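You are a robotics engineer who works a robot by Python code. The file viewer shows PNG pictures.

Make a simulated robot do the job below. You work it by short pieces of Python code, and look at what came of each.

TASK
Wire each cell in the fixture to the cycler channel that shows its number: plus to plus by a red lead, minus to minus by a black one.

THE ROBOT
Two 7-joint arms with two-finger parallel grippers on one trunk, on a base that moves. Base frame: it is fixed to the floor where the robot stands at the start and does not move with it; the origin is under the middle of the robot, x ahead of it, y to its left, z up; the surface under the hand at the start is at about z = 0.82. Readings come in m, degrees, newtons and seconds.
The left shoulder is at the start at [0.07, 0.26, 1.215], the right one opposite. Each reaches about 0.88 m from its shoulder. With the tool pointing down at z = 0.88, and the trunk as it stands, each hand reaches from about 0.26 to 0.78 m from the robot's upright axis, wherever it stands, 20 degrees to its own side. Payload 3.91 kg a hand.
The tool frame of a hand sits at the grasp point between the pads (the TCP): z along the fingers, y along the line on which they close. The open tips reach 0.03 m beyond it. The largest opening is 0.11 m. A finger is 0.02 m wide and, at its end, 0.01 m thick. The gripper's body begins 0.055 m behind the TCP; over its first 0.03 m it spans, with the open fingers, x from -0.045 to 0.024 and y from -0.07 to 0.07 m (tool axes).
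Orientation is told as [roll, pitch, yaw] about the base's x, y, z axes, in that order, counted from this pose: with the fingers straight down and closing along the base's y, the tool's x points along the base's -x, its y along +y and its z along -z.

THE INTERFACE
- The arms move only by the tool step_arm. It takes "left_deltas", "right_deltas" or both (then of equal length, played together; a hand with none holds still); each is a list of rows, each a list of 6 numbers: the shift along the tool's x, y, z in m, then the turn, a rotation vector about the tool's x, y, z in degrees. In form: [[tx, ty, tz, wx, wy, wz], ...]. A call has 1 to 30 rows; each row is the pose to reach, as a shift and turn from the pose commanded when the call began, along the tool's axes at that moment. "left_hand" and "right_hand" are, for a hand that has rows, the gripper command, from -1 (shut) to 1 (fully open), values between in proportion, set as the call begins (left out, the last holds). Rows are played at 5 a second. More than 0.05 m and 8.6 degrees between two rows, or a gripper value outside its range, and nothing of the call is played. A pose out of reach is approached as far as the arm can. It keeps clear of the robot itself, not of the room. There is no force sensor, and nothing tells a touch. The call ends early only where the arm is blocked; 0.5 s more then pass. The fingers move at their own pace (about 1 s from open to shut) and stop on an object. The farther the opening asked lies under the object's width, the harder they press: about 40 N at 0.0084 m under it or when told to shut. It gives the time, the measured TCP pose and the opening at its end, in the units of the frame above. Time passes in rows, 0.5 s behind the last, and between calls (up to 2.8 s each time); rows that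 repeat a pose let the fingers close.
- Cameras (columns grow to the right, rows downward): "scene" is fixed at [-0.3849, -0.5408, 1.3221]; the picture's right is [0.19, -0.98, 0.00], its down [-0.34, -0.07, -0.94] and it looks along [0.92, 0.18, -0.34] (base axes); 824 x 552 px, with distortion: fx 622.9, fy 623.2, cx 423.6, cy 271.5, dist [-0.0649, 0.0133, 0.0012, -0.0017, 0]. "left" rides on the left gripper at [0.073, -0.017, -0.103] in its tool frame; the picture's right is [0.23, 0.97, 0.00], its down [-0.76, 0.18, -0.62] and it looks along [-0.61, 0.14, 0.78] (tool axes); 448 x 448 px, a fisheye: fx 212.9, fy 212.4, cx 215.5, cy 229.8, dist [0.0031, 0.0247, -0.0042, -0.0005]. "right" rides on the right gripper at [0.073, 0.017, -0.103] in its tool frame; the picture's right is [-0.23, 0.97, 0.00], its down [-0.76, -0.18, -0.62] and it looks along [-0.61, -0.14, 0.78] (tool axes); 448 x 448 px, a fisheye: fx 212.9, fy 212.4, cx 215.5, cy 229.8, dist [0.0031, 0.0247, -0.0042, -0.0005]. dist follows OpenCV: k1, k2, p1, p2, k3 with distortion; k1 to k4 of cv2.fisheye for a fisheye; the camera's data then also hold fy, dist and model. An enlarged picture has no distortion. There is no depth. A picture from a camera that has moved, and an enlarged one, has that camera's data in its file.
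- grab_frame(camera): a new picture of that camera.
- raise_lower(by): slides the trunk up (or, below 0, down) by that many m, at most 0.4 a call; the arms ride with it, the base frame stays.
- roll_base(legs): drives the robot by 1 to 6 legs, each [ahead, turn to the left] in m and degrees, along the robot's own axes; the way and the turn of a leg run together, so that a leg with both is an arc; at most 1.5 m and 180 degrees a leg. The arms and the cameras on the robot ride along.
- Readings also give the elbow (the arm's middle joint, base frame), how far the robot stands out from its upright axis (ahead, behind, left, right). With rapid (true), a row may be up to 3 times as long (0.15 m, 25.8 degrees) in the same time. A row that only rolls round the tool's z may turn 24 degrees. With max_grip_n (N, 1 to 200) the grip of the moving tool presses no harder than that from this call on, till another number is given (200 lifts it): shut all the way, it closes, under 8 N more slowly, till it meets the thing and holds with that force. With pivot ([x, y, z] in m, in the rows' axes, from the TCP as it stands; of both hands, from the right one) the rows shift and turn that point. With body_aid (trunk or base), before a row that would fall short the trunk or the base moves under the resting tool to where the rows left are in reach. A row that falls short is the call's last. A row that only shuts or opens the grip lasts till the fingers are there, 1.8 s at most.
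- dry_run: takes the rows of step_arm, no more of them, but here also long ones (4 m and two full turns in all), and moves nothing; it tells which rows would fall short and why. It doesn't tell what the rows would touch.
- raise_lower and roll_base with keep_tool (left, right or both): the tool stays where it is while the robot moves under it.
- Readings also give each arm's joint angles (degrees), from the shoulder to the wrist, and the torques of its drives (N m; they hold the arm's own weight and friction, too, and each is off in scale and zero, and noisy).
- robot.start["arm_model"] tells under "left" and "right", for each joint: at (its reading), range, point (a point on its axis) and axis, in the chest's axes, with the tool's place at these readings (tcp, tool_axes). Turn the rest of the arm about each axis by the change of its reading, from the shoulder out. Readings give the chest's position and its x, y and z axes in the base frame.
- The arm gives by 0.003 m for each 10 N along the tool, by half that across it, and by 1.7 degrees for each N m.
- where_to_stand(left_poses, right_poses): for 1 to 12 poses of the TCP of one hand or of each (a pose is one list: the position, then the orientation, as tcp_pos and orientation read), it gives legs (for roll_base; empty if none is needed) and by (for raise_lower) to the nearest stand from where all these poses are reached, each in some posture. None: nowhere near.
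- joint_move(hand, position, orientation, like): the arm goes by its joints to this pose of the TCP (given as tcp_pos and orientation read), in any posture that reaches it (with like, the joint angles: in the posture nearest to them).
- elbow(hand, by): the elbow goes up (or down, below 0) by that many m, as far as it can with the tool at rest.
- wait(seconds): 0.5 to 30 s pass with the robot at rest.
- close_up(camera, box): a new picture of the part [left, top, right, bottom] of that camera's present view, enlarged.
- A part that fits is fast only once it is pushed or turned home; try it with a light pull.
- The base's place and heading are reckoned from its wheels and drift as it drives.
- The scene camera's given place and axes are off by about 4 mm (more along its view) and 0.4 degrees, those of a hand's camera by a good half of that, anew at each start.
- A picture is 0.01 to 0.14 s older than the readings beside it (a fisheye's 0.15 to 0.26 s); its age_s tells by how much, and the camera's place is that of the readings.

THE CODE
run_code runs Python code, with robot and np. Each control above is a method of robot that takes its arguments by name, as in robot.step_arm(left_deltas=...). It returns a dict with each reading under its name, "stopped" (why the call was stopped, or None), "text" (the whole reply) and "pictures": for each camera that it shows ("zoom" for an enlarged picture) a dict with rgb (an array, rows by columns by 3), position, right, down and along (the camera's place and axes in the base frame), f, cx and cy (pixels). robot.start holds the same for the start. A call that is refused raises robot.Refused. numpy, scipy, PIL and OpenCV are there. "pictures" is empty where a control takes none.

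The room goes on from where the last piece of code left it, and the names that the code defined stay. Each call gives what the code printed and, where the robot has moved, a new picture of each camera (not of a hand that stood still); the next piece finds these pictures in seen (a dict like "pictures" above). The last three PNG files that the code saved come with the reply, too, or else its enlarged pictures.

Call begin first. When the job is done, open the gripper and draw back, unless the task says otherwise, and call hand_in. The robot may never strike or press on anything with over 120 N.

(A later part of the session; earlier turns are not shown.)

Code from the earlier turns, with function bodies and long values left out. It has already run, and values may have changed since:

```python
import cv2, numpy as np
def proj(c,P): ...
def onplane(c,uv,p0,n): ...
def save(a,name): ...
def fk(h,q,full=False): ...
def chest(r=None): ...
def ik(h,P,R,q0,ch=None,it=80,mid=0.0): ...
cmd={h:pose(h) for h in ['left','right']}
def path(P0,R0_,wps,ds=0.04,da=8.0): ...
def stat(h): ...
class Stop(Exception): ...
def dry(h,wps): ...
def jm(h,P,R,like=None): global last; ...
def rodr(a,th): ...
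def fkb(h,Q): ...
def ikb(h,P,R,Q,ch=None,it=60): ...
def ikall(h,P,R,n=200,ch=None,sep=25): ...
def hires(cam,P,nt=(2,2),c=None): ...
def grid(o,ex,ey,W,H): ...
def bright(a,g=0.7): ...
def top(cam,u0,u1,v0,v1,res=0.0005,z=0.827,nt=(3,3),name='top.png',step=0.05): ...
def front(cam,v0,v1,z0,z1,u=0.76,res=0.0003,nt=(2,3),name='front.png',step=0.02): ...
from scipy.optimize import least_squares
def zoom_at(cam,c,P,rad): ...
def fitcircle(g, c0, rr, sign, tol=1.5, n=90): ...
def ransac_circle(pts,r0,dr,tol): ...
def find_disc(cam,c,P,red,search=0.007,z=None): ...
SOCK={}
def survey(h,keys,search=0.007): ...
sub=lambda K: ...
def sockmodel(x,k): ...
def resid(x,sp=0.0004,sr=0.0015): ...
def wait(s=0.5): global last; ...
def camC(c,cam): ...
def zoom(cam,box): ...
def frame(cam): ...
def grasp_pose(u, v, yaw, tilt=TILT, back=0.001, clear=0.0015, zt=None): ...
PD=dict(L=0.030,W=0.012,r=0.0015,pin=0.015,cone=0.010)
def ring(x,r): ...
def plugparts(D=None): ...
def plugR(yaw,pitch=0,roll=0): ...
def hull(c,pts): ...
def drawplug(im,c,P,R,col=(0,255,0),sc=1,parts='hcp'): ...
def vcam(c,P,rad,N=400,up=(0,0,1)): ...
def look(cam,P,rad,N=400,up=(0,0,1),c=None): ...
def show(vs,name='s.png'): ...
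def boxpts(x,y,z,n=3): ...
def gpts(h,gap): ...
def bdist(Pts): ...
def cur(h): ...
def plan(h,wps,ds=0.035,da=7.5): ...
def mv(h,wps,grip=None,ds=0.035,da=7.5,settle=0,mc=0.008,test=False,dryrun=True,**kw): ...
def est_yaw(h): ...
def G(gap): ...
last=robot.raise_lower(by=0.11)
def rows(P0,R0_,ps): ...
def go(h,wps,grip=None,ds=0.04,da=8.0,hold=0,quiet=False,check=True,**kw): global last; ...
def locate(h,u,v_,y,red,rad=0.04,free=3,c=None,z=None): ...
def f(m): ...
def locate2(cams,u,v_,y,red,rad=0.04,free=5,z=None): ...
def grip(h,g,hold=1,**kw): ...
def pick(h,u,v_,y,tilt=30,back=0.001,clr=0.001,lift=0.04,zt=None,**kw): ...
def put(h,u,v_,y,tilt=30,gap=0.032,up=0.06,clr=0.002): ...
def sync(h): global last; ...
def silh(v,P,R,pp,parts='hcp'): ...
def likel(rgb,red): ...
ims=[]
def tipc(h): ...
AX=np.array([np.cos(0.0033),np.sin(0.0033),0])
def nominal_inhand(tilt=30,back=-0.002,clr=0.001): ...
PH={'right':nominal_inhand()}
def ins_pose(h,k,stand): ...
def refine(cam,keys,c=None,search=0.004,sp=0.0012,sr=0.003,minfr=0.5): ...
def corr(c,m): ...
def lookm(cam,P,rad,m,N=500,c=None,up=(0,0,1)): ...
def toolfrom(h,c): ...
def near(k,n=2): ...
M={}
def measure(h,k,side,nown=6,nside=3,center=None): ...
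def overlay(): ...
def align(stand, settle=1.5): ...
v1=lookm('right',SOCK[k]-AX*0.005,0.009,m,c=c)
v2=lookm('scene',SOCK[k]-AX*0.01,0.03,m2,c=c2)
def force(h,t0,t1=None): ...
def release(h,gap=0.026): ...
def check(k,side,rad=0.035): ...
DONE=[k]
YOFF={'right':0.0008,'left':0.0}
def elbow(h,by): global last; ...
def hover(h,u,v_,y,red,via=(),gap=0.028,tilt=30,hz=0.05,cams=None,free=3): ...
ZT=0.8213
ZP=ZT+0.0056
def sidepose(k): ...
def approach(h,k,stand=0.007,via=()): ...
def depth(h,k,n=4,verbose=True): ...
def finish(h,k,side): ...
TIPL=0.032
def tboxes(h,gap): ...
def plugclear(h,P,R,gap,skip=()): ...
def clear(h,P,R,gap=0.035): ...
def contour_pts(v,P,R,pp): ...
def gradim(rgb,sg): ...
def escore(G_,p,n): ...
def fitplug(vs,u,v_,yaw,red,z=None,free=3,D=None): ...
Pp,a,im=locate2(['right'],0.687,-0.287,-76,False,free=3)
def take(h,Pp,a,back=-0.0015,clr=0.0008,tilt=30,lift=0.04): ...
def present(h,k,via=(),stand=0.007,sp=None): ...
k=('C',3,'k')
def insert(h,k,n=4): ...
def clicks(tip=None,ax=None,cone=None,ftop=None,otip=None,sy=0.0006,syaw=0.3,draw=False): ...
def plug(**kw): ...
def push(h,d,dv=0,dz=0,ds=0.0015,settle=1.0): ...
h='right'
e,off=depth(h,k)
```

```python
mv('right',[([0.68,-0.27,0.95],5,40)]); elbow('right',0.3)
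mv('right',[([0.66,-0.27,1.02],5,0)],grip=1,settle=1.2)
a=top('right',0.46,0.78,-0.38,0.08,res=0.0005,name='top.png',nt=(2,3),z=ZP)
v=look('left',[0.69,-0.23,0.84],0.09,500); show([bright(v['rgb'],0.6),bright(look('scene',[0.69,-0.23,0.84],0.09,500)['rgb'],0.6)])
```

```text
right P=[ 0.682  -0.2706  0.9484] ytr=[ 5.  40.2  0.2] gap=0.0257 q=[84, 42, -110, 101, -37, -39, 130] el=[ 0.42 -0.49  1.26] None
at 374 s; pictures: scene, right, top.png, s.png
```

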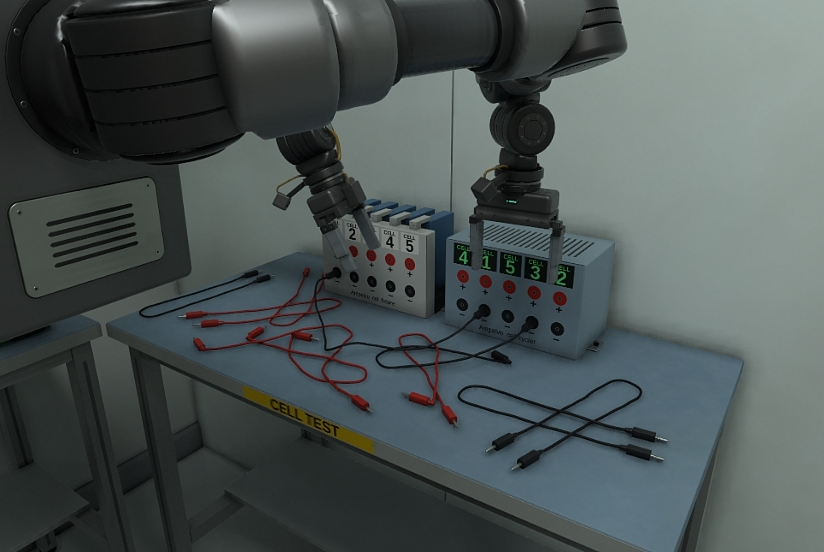

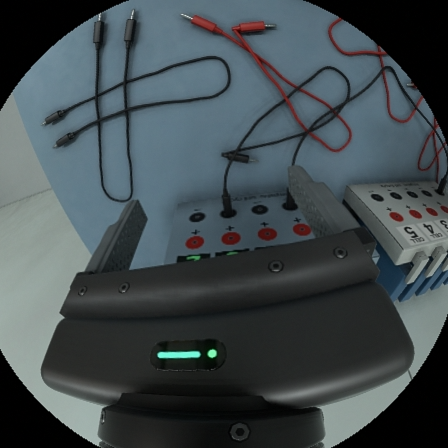

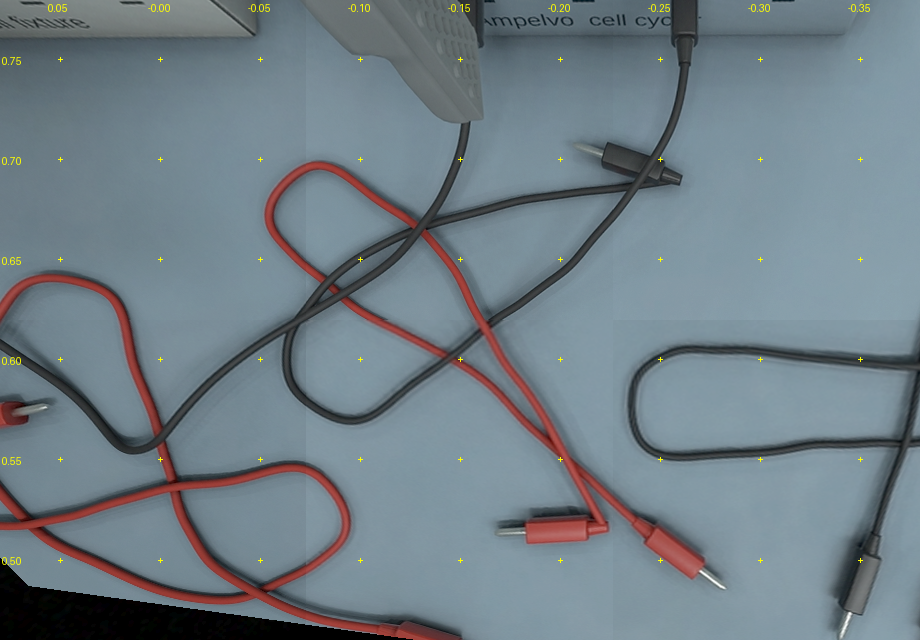

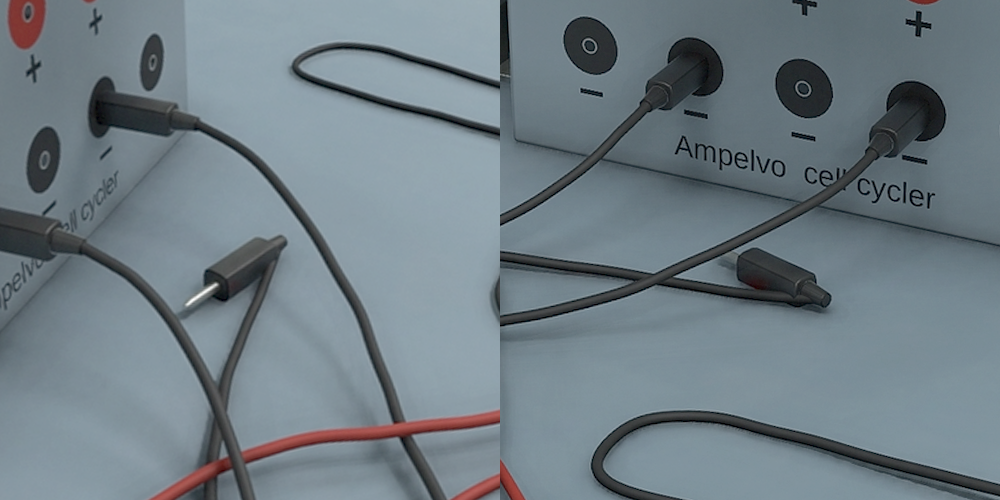

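```python
mv('left',[([0.60,0.30,1.08],-40,15)])
sync('right')
mv('right',[([0.66,-0.20,0.98],97,0),([0.680,-0.19,ZT+0.03+0.06],97,0)],grip=G(0.02),settle=1.2); print(stat('right'))
v1=look('right',[0.68,-0.19,ZT+0.003],0.05,450,up=(0,1,1)); v2=look('scene',[0.68,-0.19,ZT+0.003],0.05,450)
ims=[]
for v in (v1,v2):
    im=bright(v['rgb'],0.6)
    for z in (0.002,0.012): cv2.circle(im,tuple(proj(v,[0.68,-0.19,ZT+z]).astype(int).tolist()),3,(0,255,0),-1)
    ims.append(im)
show(ims)
```

```text
CLEARANCE [0.0074 0.0094 0.06  ]
Traceback (most recent call last):
  File "code75", line 4, in <module>
    mv('right',[([0.66,-0.20,0.98],97,0),([0.680,-0.19,ZT+0.03+0.06],97,0)],grip=G(0.02),settle=1.2); print(stat('right'))
    ~~^^^^^^^^^^^^^^^^^^^^^^^^^^^^^^^^^^^^^^^^^^^^^^^^^^^^^^^^^^^^^^^^^^^^^^^^^^^^^^^^^^^^^^^^^^^^^^
  File "code24", line 35, in mv
    if cl[0]<mc or cl[1]<0.0005 or cl[2]<0.0002: print('CLEARANCE',cl); raise Stop()
                                                                        ^^^^^^^^^^^^
Stop
at 377 s; pictures: scene, left
```

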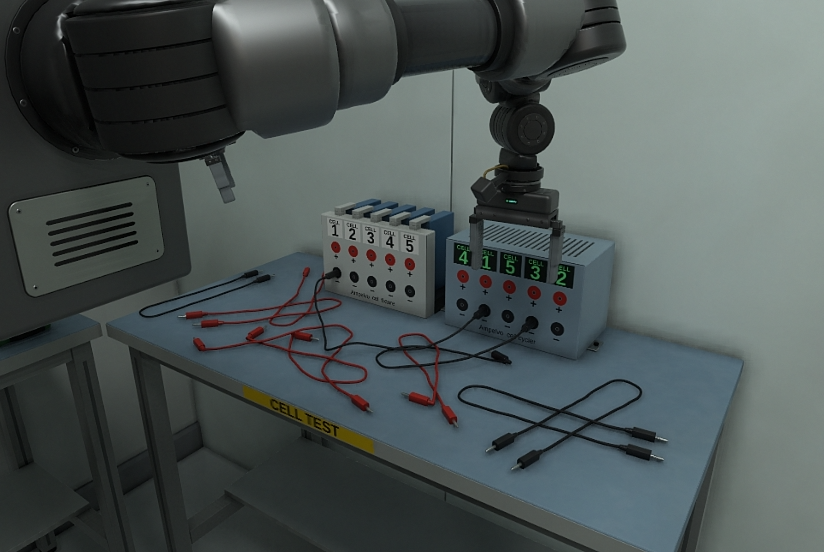

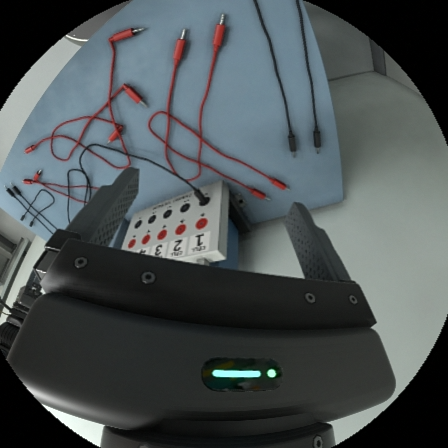

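```python
mv('right',[([0.65,-0.20,1.0],91,0)],grip=G(0.02))
mv('right',[([0.678,-0.19,ZT+0.03+0.06],91,0)],settle=1.2); print(stat('right'))
v1=look('right',[0.68,-0.19,ZT+0.003],0.05,450,up=(0,1,1)); v2=look('scene',[0.68,-0.19,ZT+0.003],0.05,450)
ims=[]
for v in (v1,v2):
    im=bright(v['rgb'],0.6)
    for z in (0.002,0.012): cv2.circle(im,tuple(proj(v,[0.68,-0.19,ZT+z]).astype(int).tolist()),3,(0,255,0),-1)
    ims.append(im)
show(ims)
```

```text
right P=[ 0.6774 -0.1889  0.9122] ytr=[91.1 -0.1  0.1] gap=0.0201 q=[91, 11, -126, 63, -57, 16, 56] el=[ 0.5  -0.3   1.29]
at 382 s; pictures: scene, right, s.png
```

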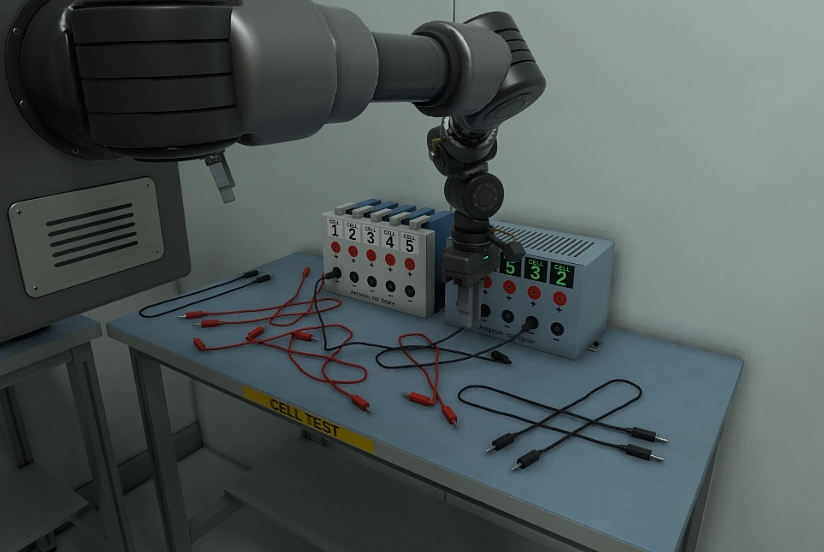

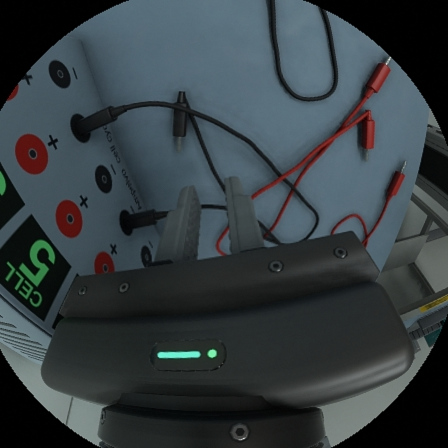

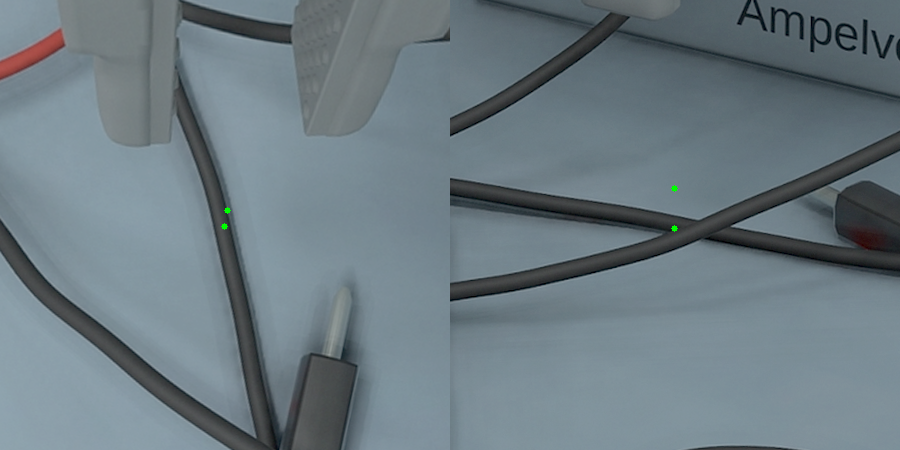

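```python
z0=ZT+0.03+0.0003
mv('right',[([0.679,-0.19,z0+0.015],91,0)],ds=0.015,dryrun=False); mv('right',[([0.679,-0.19,z0],91,0)],ds=0.005,dryrun=False,settle=0.5)
grip('right',-1,hold=3,max_grip_n=20); print(stat('right'))
mv('right',[([0.679,-0.175,z0+0.012],91,0),([0.675,-0.175,z0+0.06],91,0),([0.665,-0.19,z0+0.12],91,0)],ds=0.008,settle=1.0,dryrun=False); print(stat('right'))
show([bright(look('scene',[0.67,-0.2,0.89],0.14,600)['rgb'],0.6)])
```

```text
right P=[ 0.6792 -0.1899  0.8515] ytr=[91.1 -0.1  0.1] gap=0.0033 q=[84, 9, -126, 54, -55, 15, 52] el=[ 0.49 -0.29  1.24]
right P=[ 0.6659 -0.189   0.9714] ytr=[91.1 -0.1  0.1] gap=0.0033 q=[96, 16, -119, 72, -66, 14, 57] el=[ 0.49 -0.33  1.32]
at 392 s; pictures: scene, right, s.png
```

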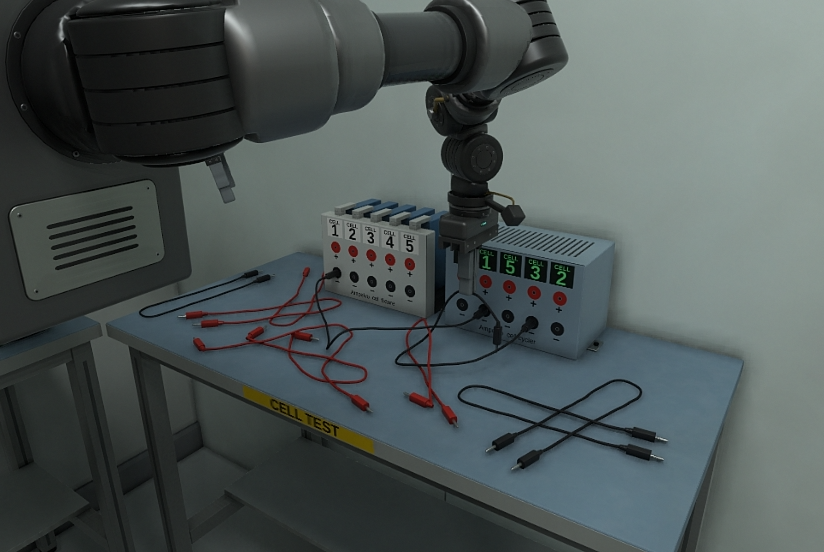

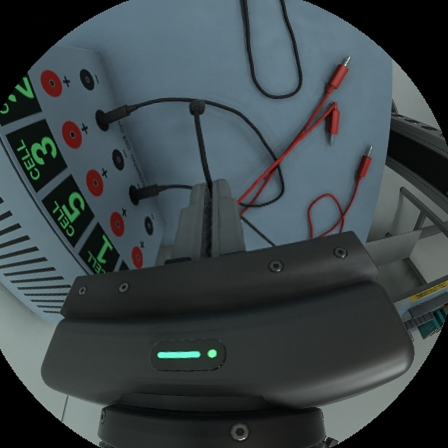

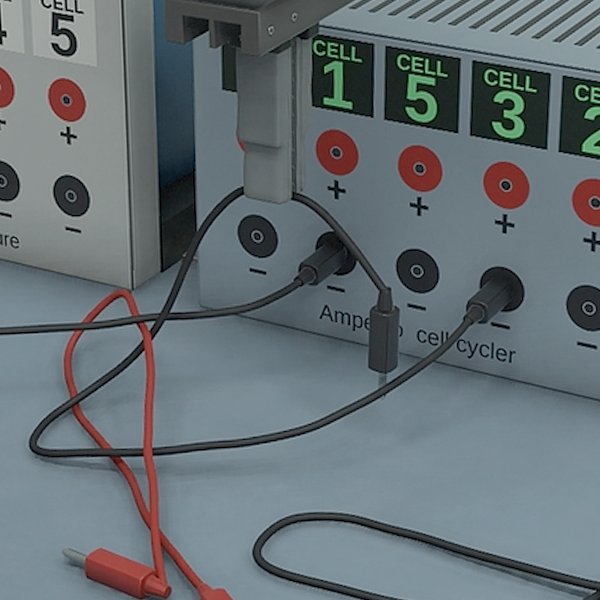

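```python
mv('right',[([0.64,-0.27,1.03],91,0),([0.62,-0.42,1.12],91,5)],ds=0.015,settle=1.0); print(stat('right'))
z=zoom('scene',[300,200,690,460]); save(bright(z['rgb']),'s2.png')
```

```text
right P=[ 0.6209 -0.4195  1.1214] ytr=[91.   4.9  0. ] gap=0.0033 q=[117, 44, -125, 81, -75, 26, 34] el=[ 0.38 -0.5   1.41]
at 397 s; pictures: scene, right, s2.png
```

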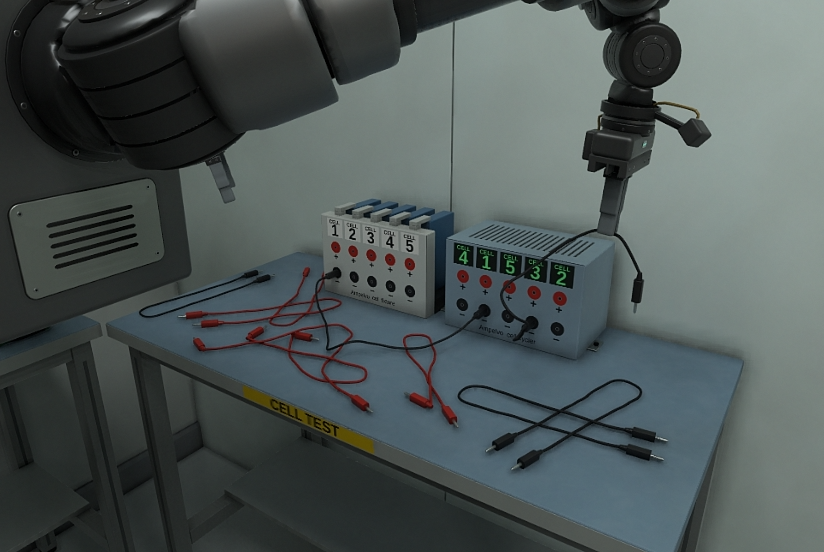

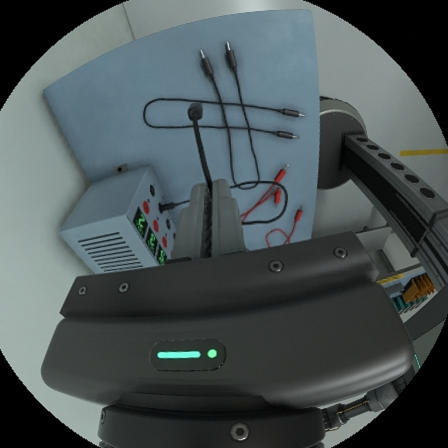

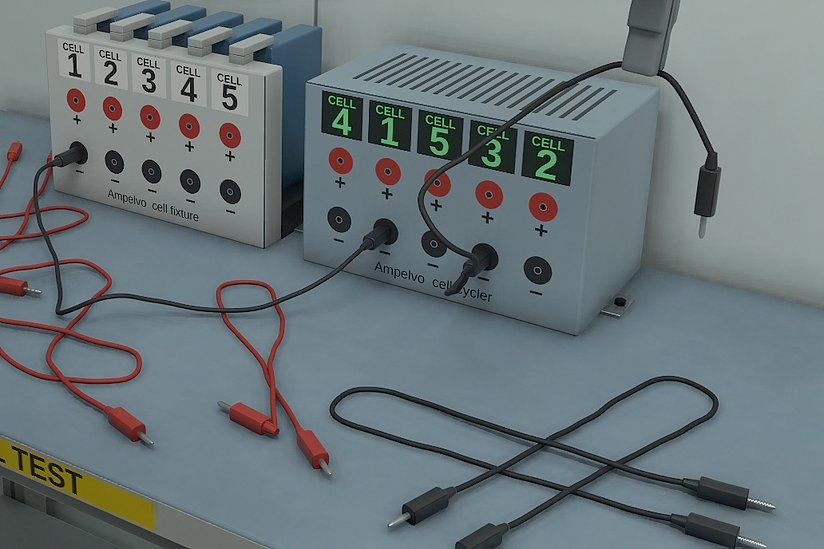

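```python
mv('right',[([0.57,-0.27,1.10],140,0),([0.60,-0.08,1.04],181,0),([0.655,0.02,1.0],181,0)],ds=0.02,settle=2.0); print(stat('right'))
v1=look('scene',[0.70,0.02,0.90],0.08,450); v2=look('left',[0.70,0.02,0.90],0.08,450)
show([bright(v['rgb']) for v in (v1,v2)])
```

```text
right P=[0.6537 0.0203 0.9996] ytr=[-179.1   -0.1   -0.1] gap=0.0034 q=[99, -14, -126, 54, -63, 28, -19] el=[ 0.48 -0.14  1.33]
at 405 s; pictures: scene, right, s.png
```

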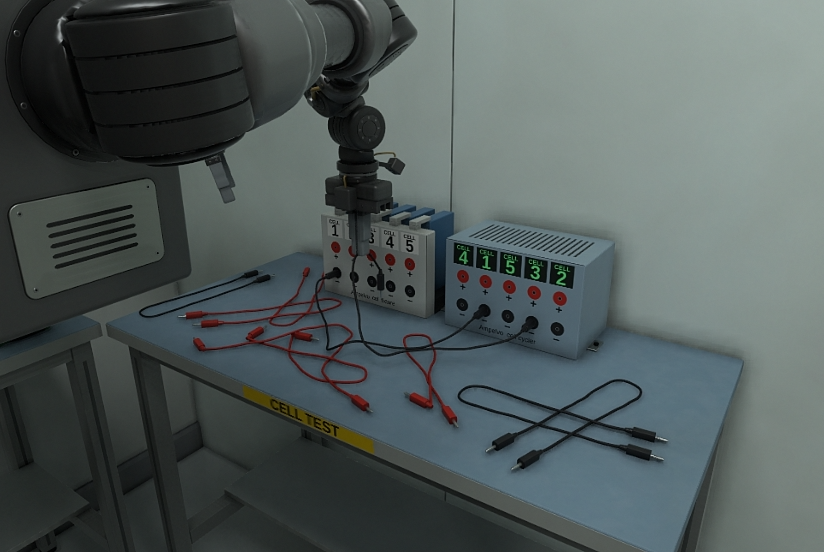

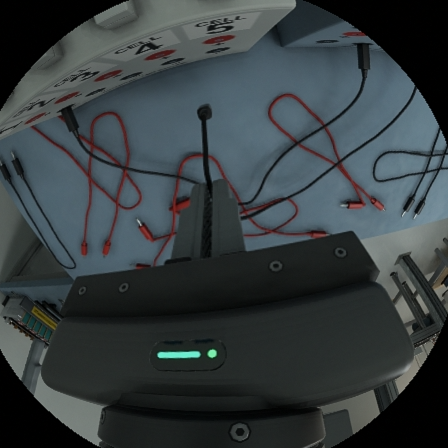

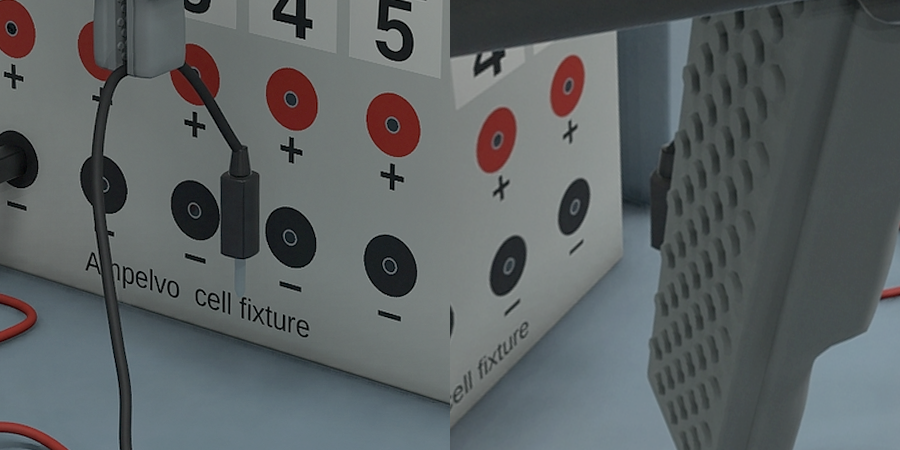

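```python
T=onplane(v1,(240,296),[0,0.02,0],[0,1,0]); print(T)
zt=1.0-(T[2]-ZT)
mv('right',[([0.65,0.025,zt+0.004],181,0),([0.645,0.025,zt-0.002],181,0),([0.625,0.025,zt-0.008],181,0),([0.60,0.025,zt-0.04],181,0),([0.59,0.025,ZT+0.03+0.02],181,0)],ds=0.005,settle=1.0); print(stat('right'))
im1=bright(look('scene',[0.67,0.02,0.84],0.08,450)['rgb'])
grip('right',G(0.02),hold=3,max_grip_n=200)
mv('right',[([0.59,0.025,0.95],181,0)],ds=0.012,settle=1.0)
im2=bright(look('scene',[0.67,0.02,0.84],0.08,450)['rgb']); show([im1,im2])
```

```text
[0.709  0.02   0.8695]
right P=[0.59   0.0247 0.8709] ytr=[-179.1   -0.1   -0.2] gap=0.0034 q=[84, -11, -121, 61, -60, 9, -14] el=[ 0.48 -0.16  1.24]
at 418 s; pictures: scene, right, s.png
```

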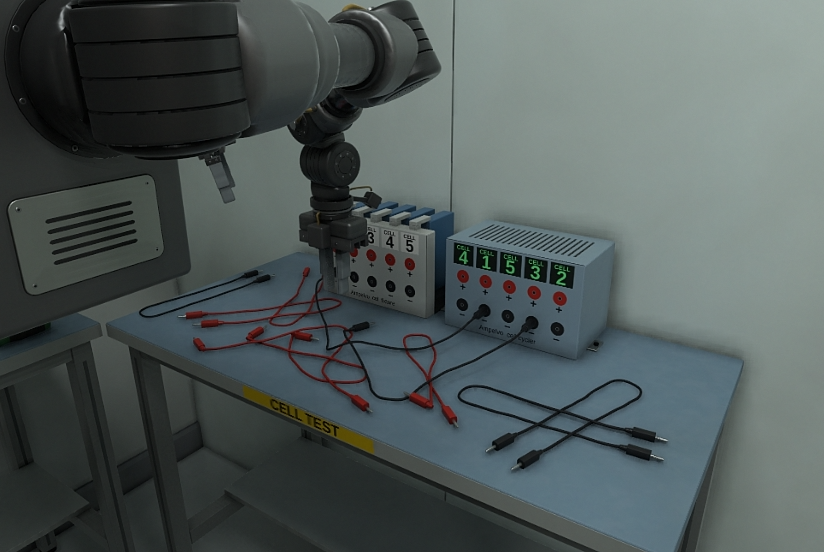

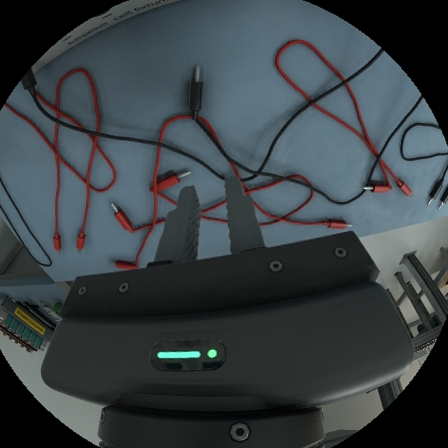

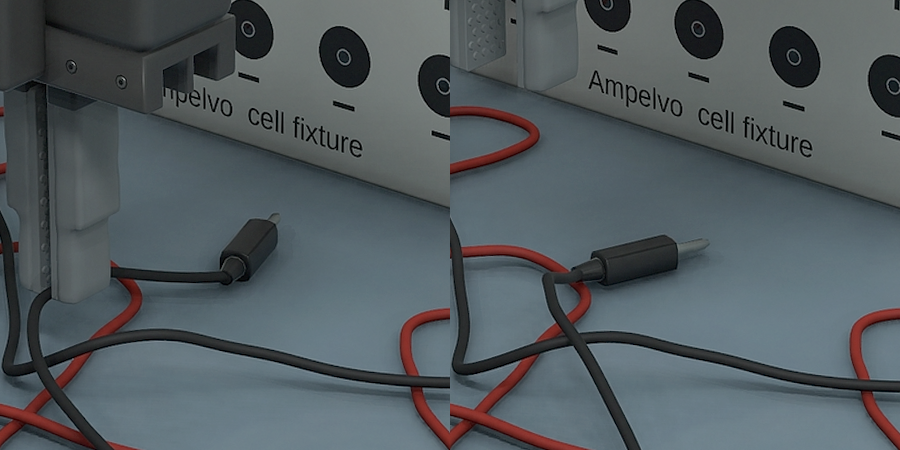

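```python
mv('right',[([0.58,-0.1,1.02],150,0),([0.62,-0.2,1.0],70,25)],grip=1)
sync('left')
Pp,a,im=hover('left',0.66,0.02,-10,False,via=[([0.62,0.1,1.0],-15,25)],cams=['left','right'],free=5); show([im])
```

```text
left P=[0.6437 0.0239 0.9049] ytr=[-10.   29.9   0.3] gap=0.0285 q=[79, 5, -106, 83, -58, -36, 152] el=[0.49 0.27 1.22]
plug [0.6581 0.0291 0.827 ] [-18.   -0.9   0. ] 1.27
at 427 s; pictures: scene, right, left, s.png
```

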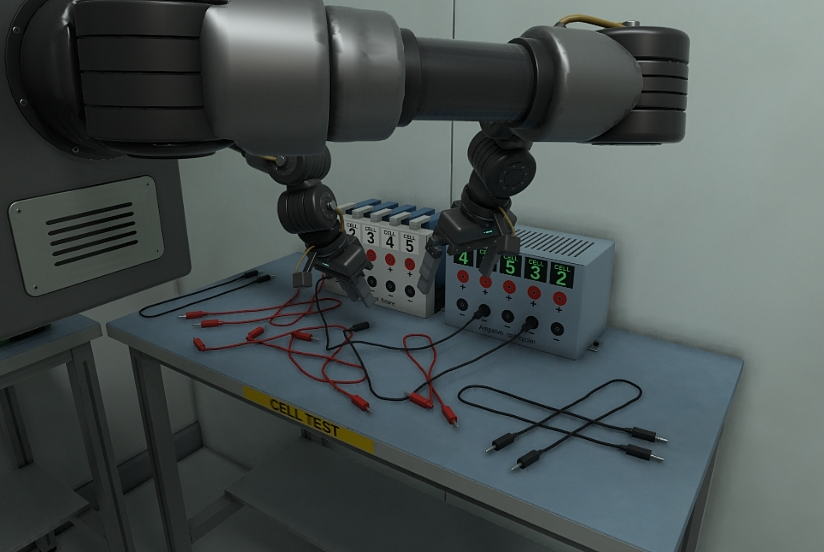

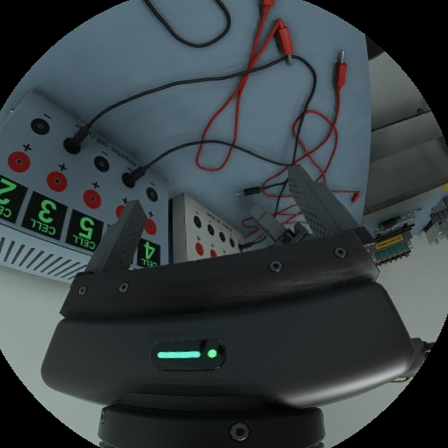

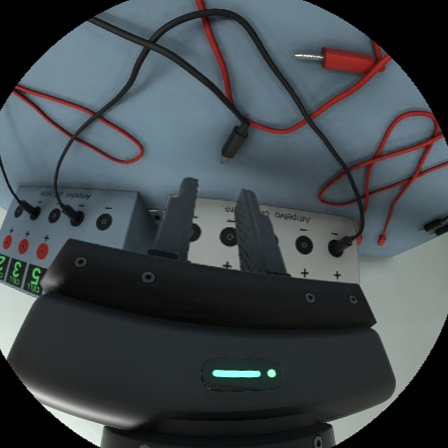

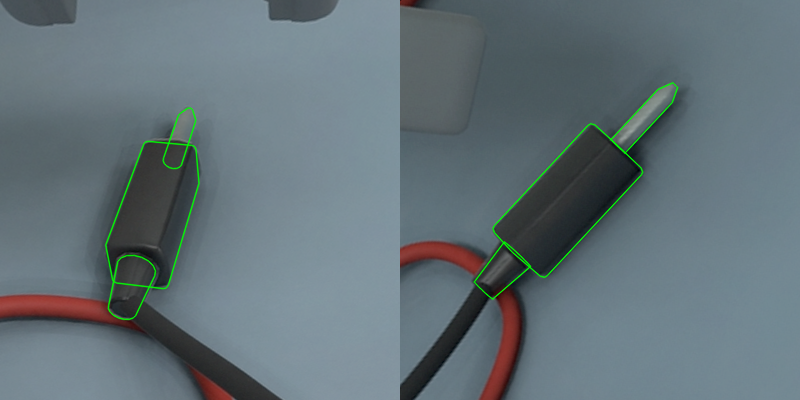

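```python
take('left',Pp,a)
k=('F',2,'k'); present('left',k)
```

```text
at [-0.0008  0.0017 -0.0004]
gap 0.0108
left P=[0.6446 0.0342 0.8929] ytr=[-18.1  30.    0.3] gap=0.0108 q=[79, 9, -108, 85, -50, -34, 140] el=[0.49 0.29 1.22]
left P=[0.7094 0.0817 0.8983] ytr=[-0.1 30.  -0.2] gap=0.0108 q=[79, 8, -106, 71, -54, -30, 148] el=[0.49 0.29 1.22]
left discs ['F1k', 'F3k', 'F0k'] corr [ 0.6  0.1  0.8 -0.  -0.5  0.7] res 0.4
right discs ['F3k', 'F2r', 'F2k'] corr [ 0.4  0.9 -1.3 -1.9  0.8 -0.8] res 0.4
tool-cmd [ 0.6 -0.7 -0.1] [-0.06 29.99 -0.04] tip-sock [-6.4 -0.9 -0.1]
at 441 s; pictures: scene, right, left, s.png
```

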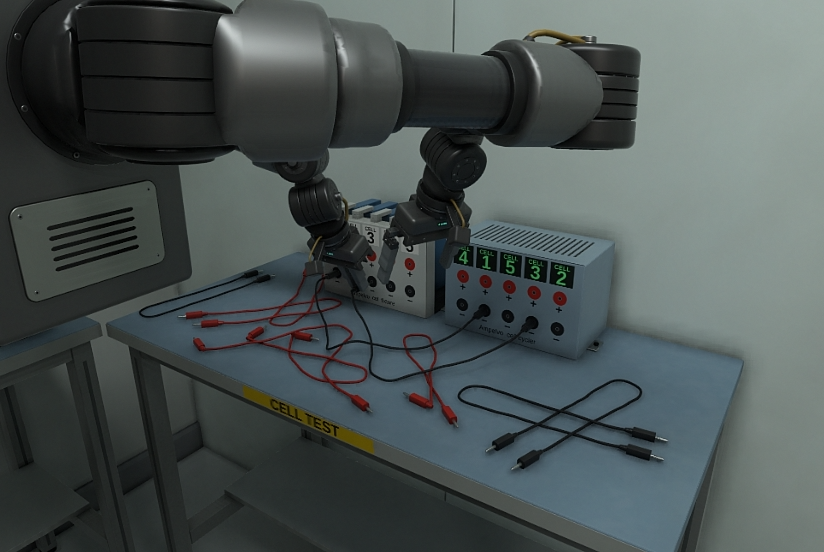

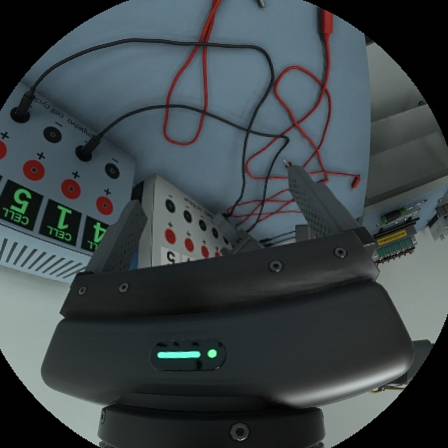

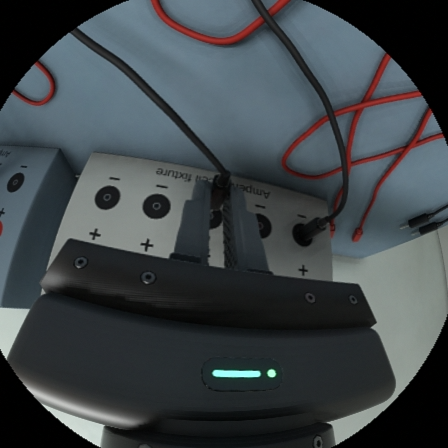

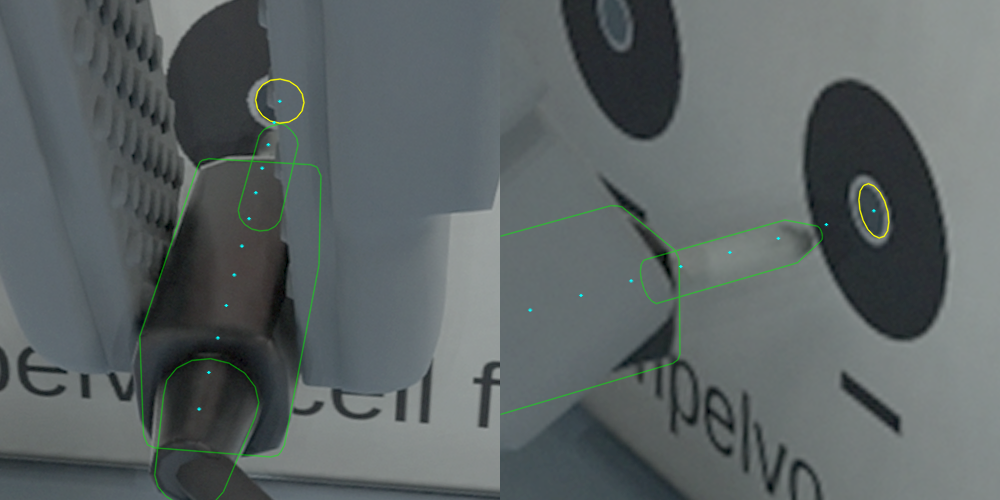

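```python
plug(tip=(814,237),ax=(690,270),cone=(188,470),ftop=157)
```

```text
dx [ 0.13  0.08 -0.44 -1.24  0.02] res [-0.   0.2 -0.1 -0.   0.1 -0.6  0.1  0.  -0.1 -0.1  0.1] p [ 1.5  0.7 29. ]
tip-sock [-6.73 -0.81 -0.5 ] yaw,pitch [-0.  -1.2]
 n=3 tool-cmd [ 1.1 -0.2 -0. ] [ 0.5 31.2  0.1] tip [-1.5  0.8  0.1]
 n=3 tool-cmd [1.1 0.6 0.1] [ 0.5 31.2  0.1] tip [-1.5  0.8  0.1]
 n=3 tool-cmd [ 1.2 -0.2 -0.3] [ 0.5 31.   0.1] tip [-1.5 -0.8 -0.5]
 n=3 tool-cmd [ 1.3 -1.   0. ] [ 0.4 31.   0.1] tip [-1.4 -0.9  0.3]
 n=3 tool-cmd [ 1.6 -0.   0. ] [ 0.4 30.8  0.1] tip [ 5.6  0.5 -0.1]
 n=3 tool-cmd [ 0.7 -0.4 -0.2] [ 0.3 31.   0. ] tip [10.7  0.6 -0.1]
 n=3 tool-cmd [-2.  -0.4  0. ] [ 0.2 30.7  0.1] tip [15.7  0.7 -0.1]
 n=3 tool-cmd [-1.9 -0.4  0. ] [ 0.3 30.6  0.1] tip [17.7  0.6 -0.2]
 n=3 tool-cmd [-3.7 -0.5  0. ] [ 0.3 30.6  0.1] tip [17.9  0.6 -0.2]
 n=3 tool-cmd [ 2.5 -0.3 -0.3] [ 0.2 31.1 -0.1] tip [17.8  0.6 -0.1]
seated 17.9, after light pull 17.8 (pull 1.1 mm)
right discs ['F3k', 'F2r', 'F4k'] corr [ 0.2  0.7 -1.4 -2.5  1.5 -1. ] res 0.3
scene discs ['F3k', 'F2r', 'F4k'] corr [ 0.2  0.  -0.3  0.  -0.1 -0.1] res 0.4
at 464 s; pictures: scene, left, s.png
```

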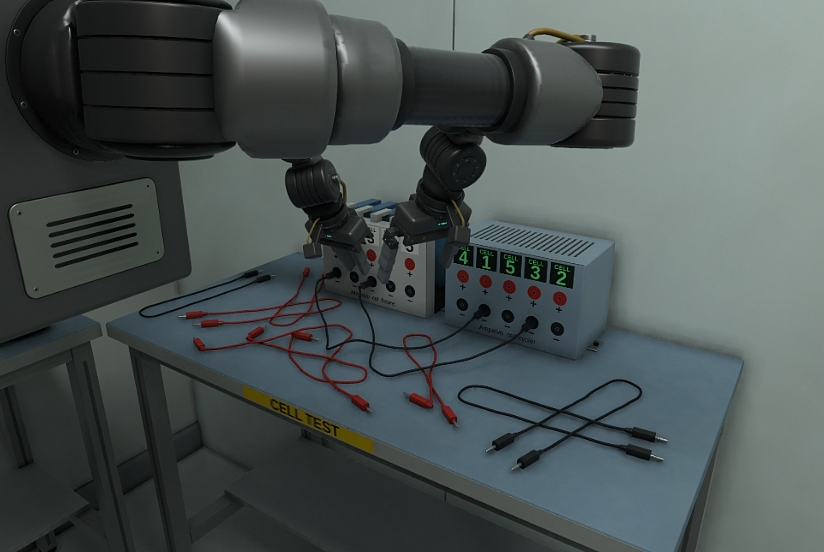

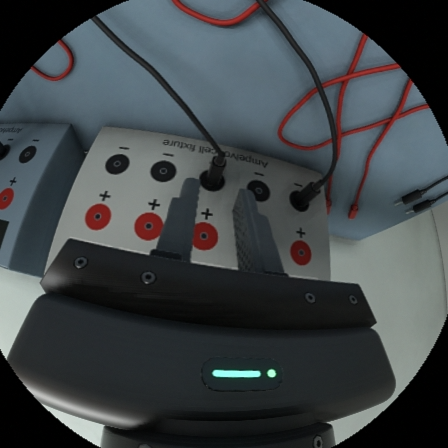

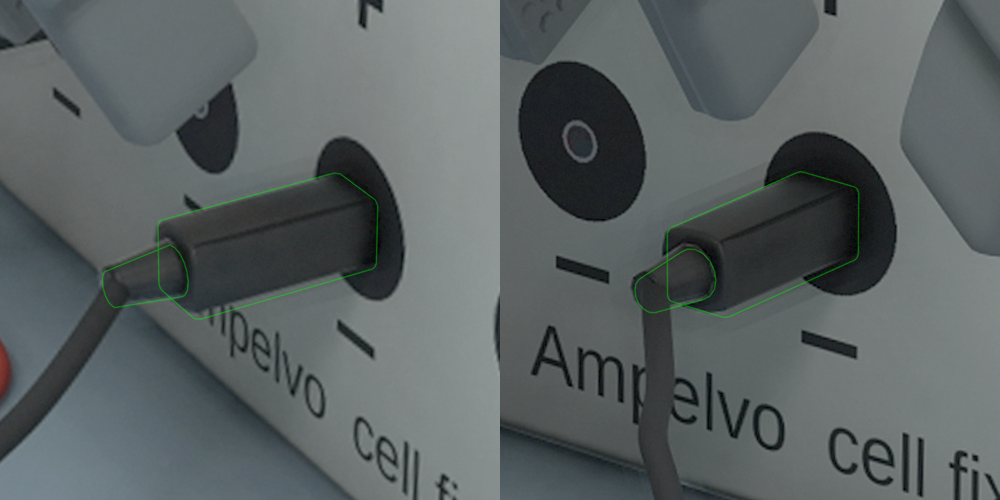

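```python
def insert(h,k,n=4):
    for i in range(4):
        e,off0=depth(h,k,n,verbose=False)
        if np.hypot(e[1],e[2])<0.0006 or i==3: break
        push(h,0,-0.7*e[1],-0.7*e[2])
    log=[e]
    push(h,0.0055-e[0],-e[1]*.3,-e[2]*.5); e,off=depth(h,k,n,False); log.append(e)
    if e[0]<0.0037 or np.hypot(e[1],e[2])>0.0025: print('NOT IN',np.round(np.array(log)*1000,1)); push(h,-0.008); return False
    dl=off-off0
    push(h,0.0115-e[0],0.6*dl[1],0.6*dl[2]); e,off=depth(h,k,n,False); log.append(e)
    if e[0]<0.008: print('STUCK early',np.round(np.array(log)*1000,1)); return False
    push(h,0.0195-e[0]); e,off=depth(h,k,n,False); lag=off0[0]-off[0]; log.append(e); lags=[lag]
    for i in range(5):
        if e[0]>0.016 and lag>0.0035: break
        if lag>0.008: print('HARD'); break
        push(h,0.002); e,off=depth(h,k,n,False); lag=off0[0]-off[0]; log.append(e); lags.append(lag)
    e1=e[0]; push(h,-lag-0.0015,ds=0.002); e,off=depth(h,k,n,False)
    print('tip mm',np.round(np.array(log)*1000,1).tolist(),'lag',np.round(np.array(lags)*1000,1))
    print('seated %.1f, after light pull %.1f (pull %.1f mm)'%(e1*1000,e[0]*1000,(off[0]-off0[0])*1000))
    push(h,off[0]-off0[0]+0.0003,settle=0)
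    return e1>0.016 and e1-e[0]<0.0012
Pp,a,im=hover('left',0.73,0.366,-5,False,via=[([0.66,0.12,1.0],-5,30),([0.68,0.36,1.0],-5,30)]); show([im])
```

```text
left P=[0.7145 0.3677 0.9042] ytr=[-5.  30.   0.3] gap=0.0276 q=[80, 43, -106, 79, -39, -18, 115] el=[0.41 0.5  1.24]
plug [0.7304 0.3646 0.8269] [-7.7  0.   0. ] 0.98
at 469 s; pictures: scene, left, s.png
```

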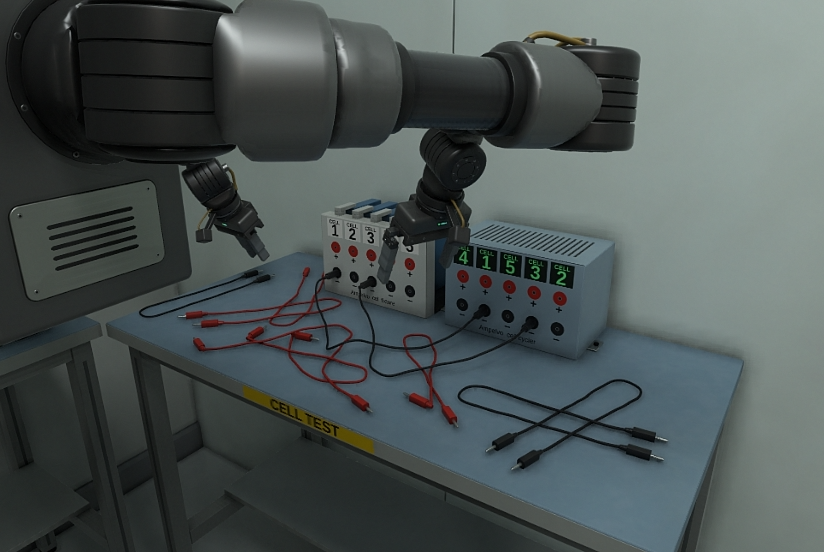

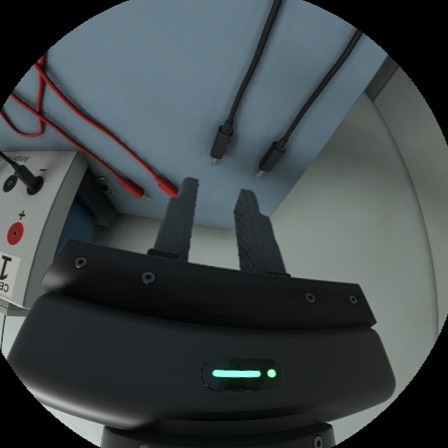

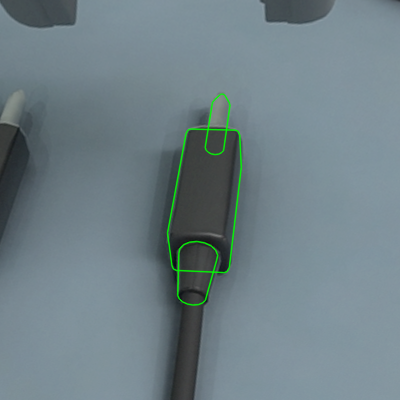

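```python
take('left',Pp,a,back=-0.001)
k=('F',1,'k'); present('left',k,via=[([0.69,0.32,0.96],-10,30),([0.67,0.17,0.97],-10,30)])
```

```text
at [-0.0011  0.001   0.0023]
gap 0.0107
left P=[0.7171 0.3665 0.8943] ytr=[-7.5 29.9  0.2] gap=0.0107 q=[78, 43, -106, 76, -37, -16, 112] el=[0.41 0.5  1.23]
left P=[0.7087 0.1275 0.8983] ytr=[-0.1 30.1  0.2] gap=0.0107 q=[78, 15, -104, 75, -54, -32, 144] el=[0.48 0.33 1.21]
left discs ['F2k', 'F3k'] corr [-0.   0.2  0.2 -0.   0.3 -2. ] res 0.3
right discs ['F2k', 'F1r', 'F1k'] corr [ 0.1 -0.4 -0.3  0.5 -0.   0.1] res 0.1
tool-cmd [ 1.2 -1.2  0.6] [ 0.4  29.99  0.11] tip-sock [-5.8 -1.   0.6]
at 484 s; pictures: scene, right, left, s.png
```

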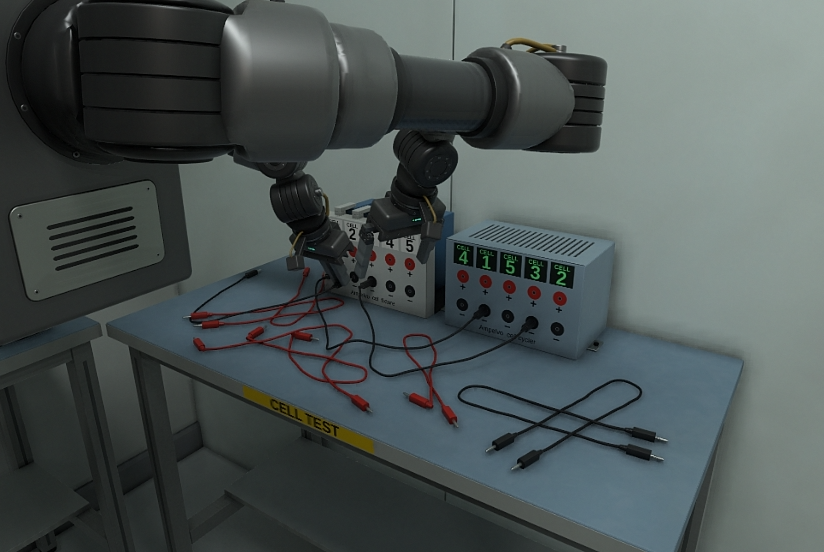

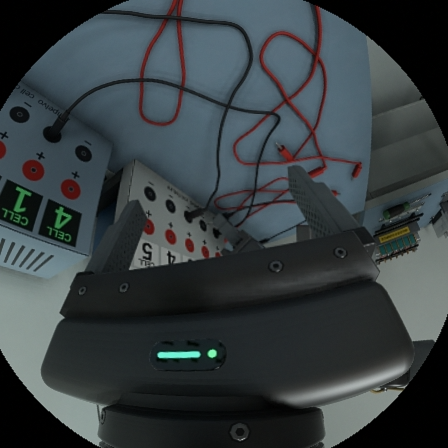

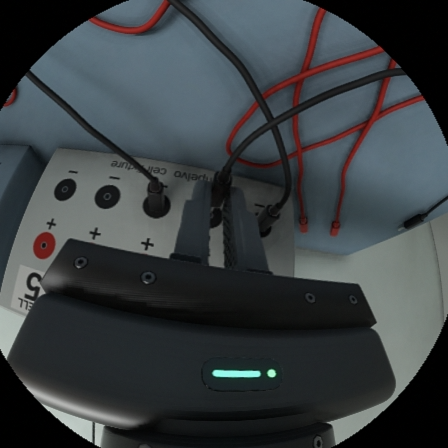

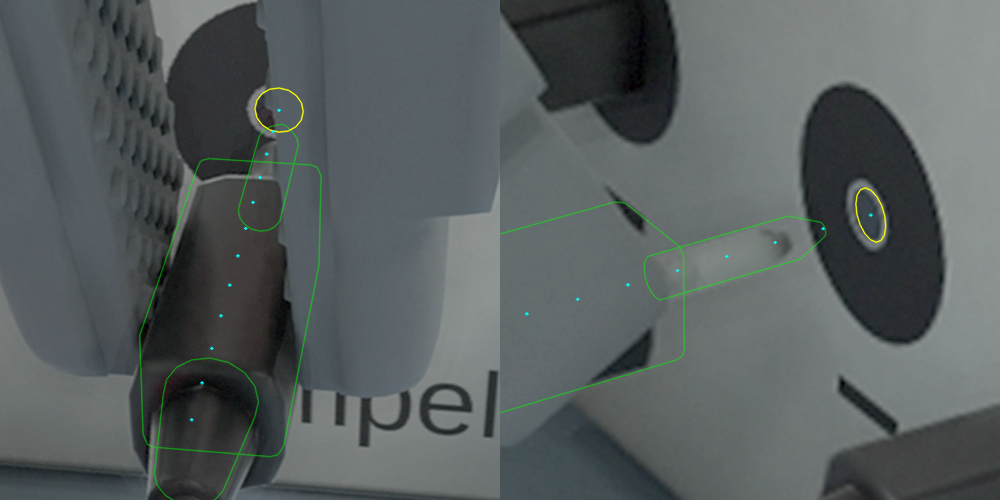

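```python
plug(tip=(792,241),ax=(690,268),cone=(183,508),ftop=177)
```

```text
dx [ 2.85  0.02 -1.2   0.21  0.02] res [-0.3 -0.3 -0.8 -0.2  0.1 -1.   0.   0.6 -0.2  0.   0.1] p [ 3.8  0.6 28.5]
tip-sock [-8.85 -0.96  0.28] yaw,pitch [0.4 0.2]
tip mm [[-2.3, 0.1, -0.4], [5.2, 0.3, 0.2], [10.6, 0.2, 0.1], [17.3, 0.3, 0.2], [17.4, 0.3, -0.0]] lag [3.1 4.8]
seated 17.4, after light pull 17.4 (pull 1.1 mm)
right discs ['F2k', 'F1r', 'F3k'] corr [-0.  -0.4 -0.3  0.5  0.2  0. ] res 0.1
scene discs ['F2k', 'F1r', 'F3k'] corr [ 0.   0.1 -0.1  0.1 -0.   0.1] res 0.2
at 502 s; pictures: scene, left, s.png
```

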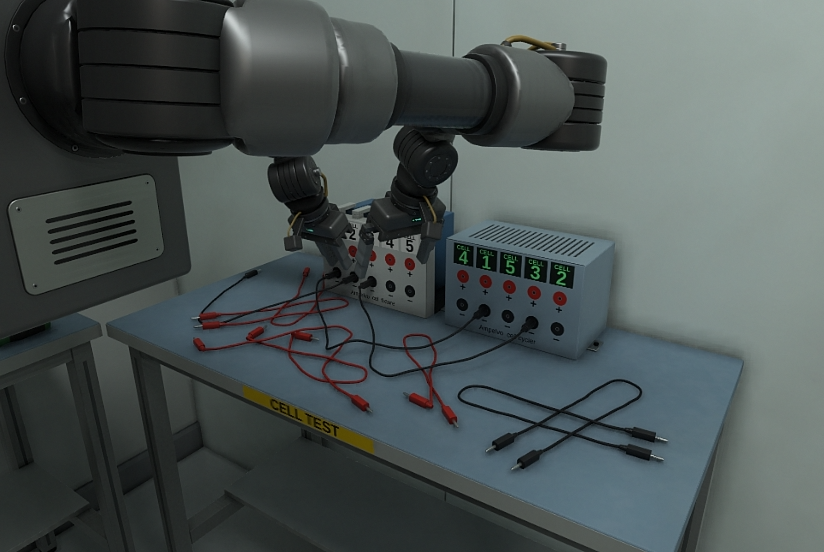

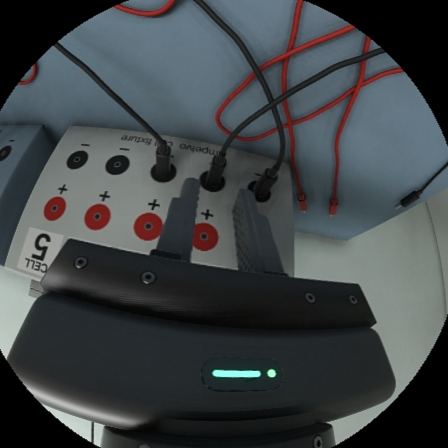

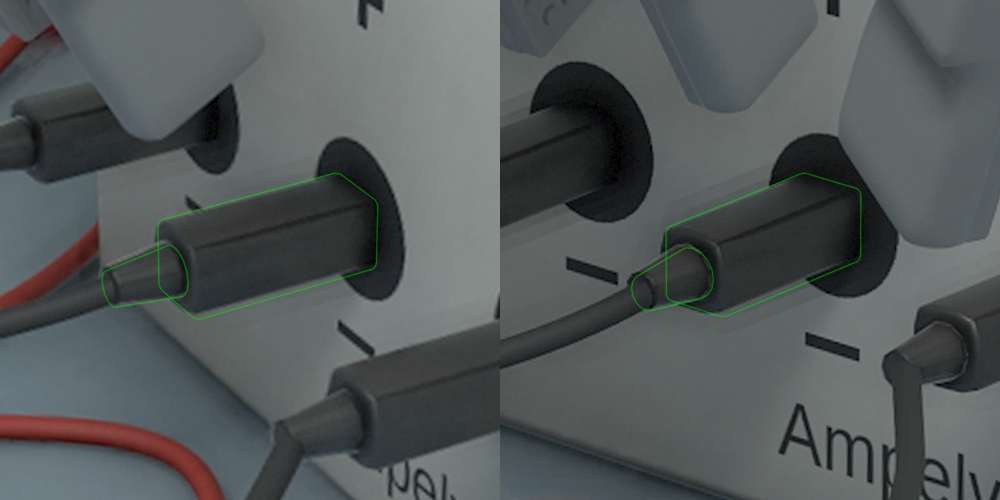

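```python
mv('right',[([0.60,-0.28,1.04],40,15)])
Pp,a,im=hover('left',0.735,0.41,-8,False,via=[([0.66,0.17,0.99],-5,30),([0.68,0.40,1.0],-5,30)]); show([im])
```

```text
left P=[0.7197 0.4122 0.9024] ytr=[-8.1 29.7 -0.1] gap=0.0279 q=[77, 45, -105, 71, -35, -10, 106] el=[0.39 0.51 1.24]
plug [0.7347 0.4098 0.8269] [7.4 0.  0. ] 1.09
at 509 s; pictures: scene, right, left, s.png
```

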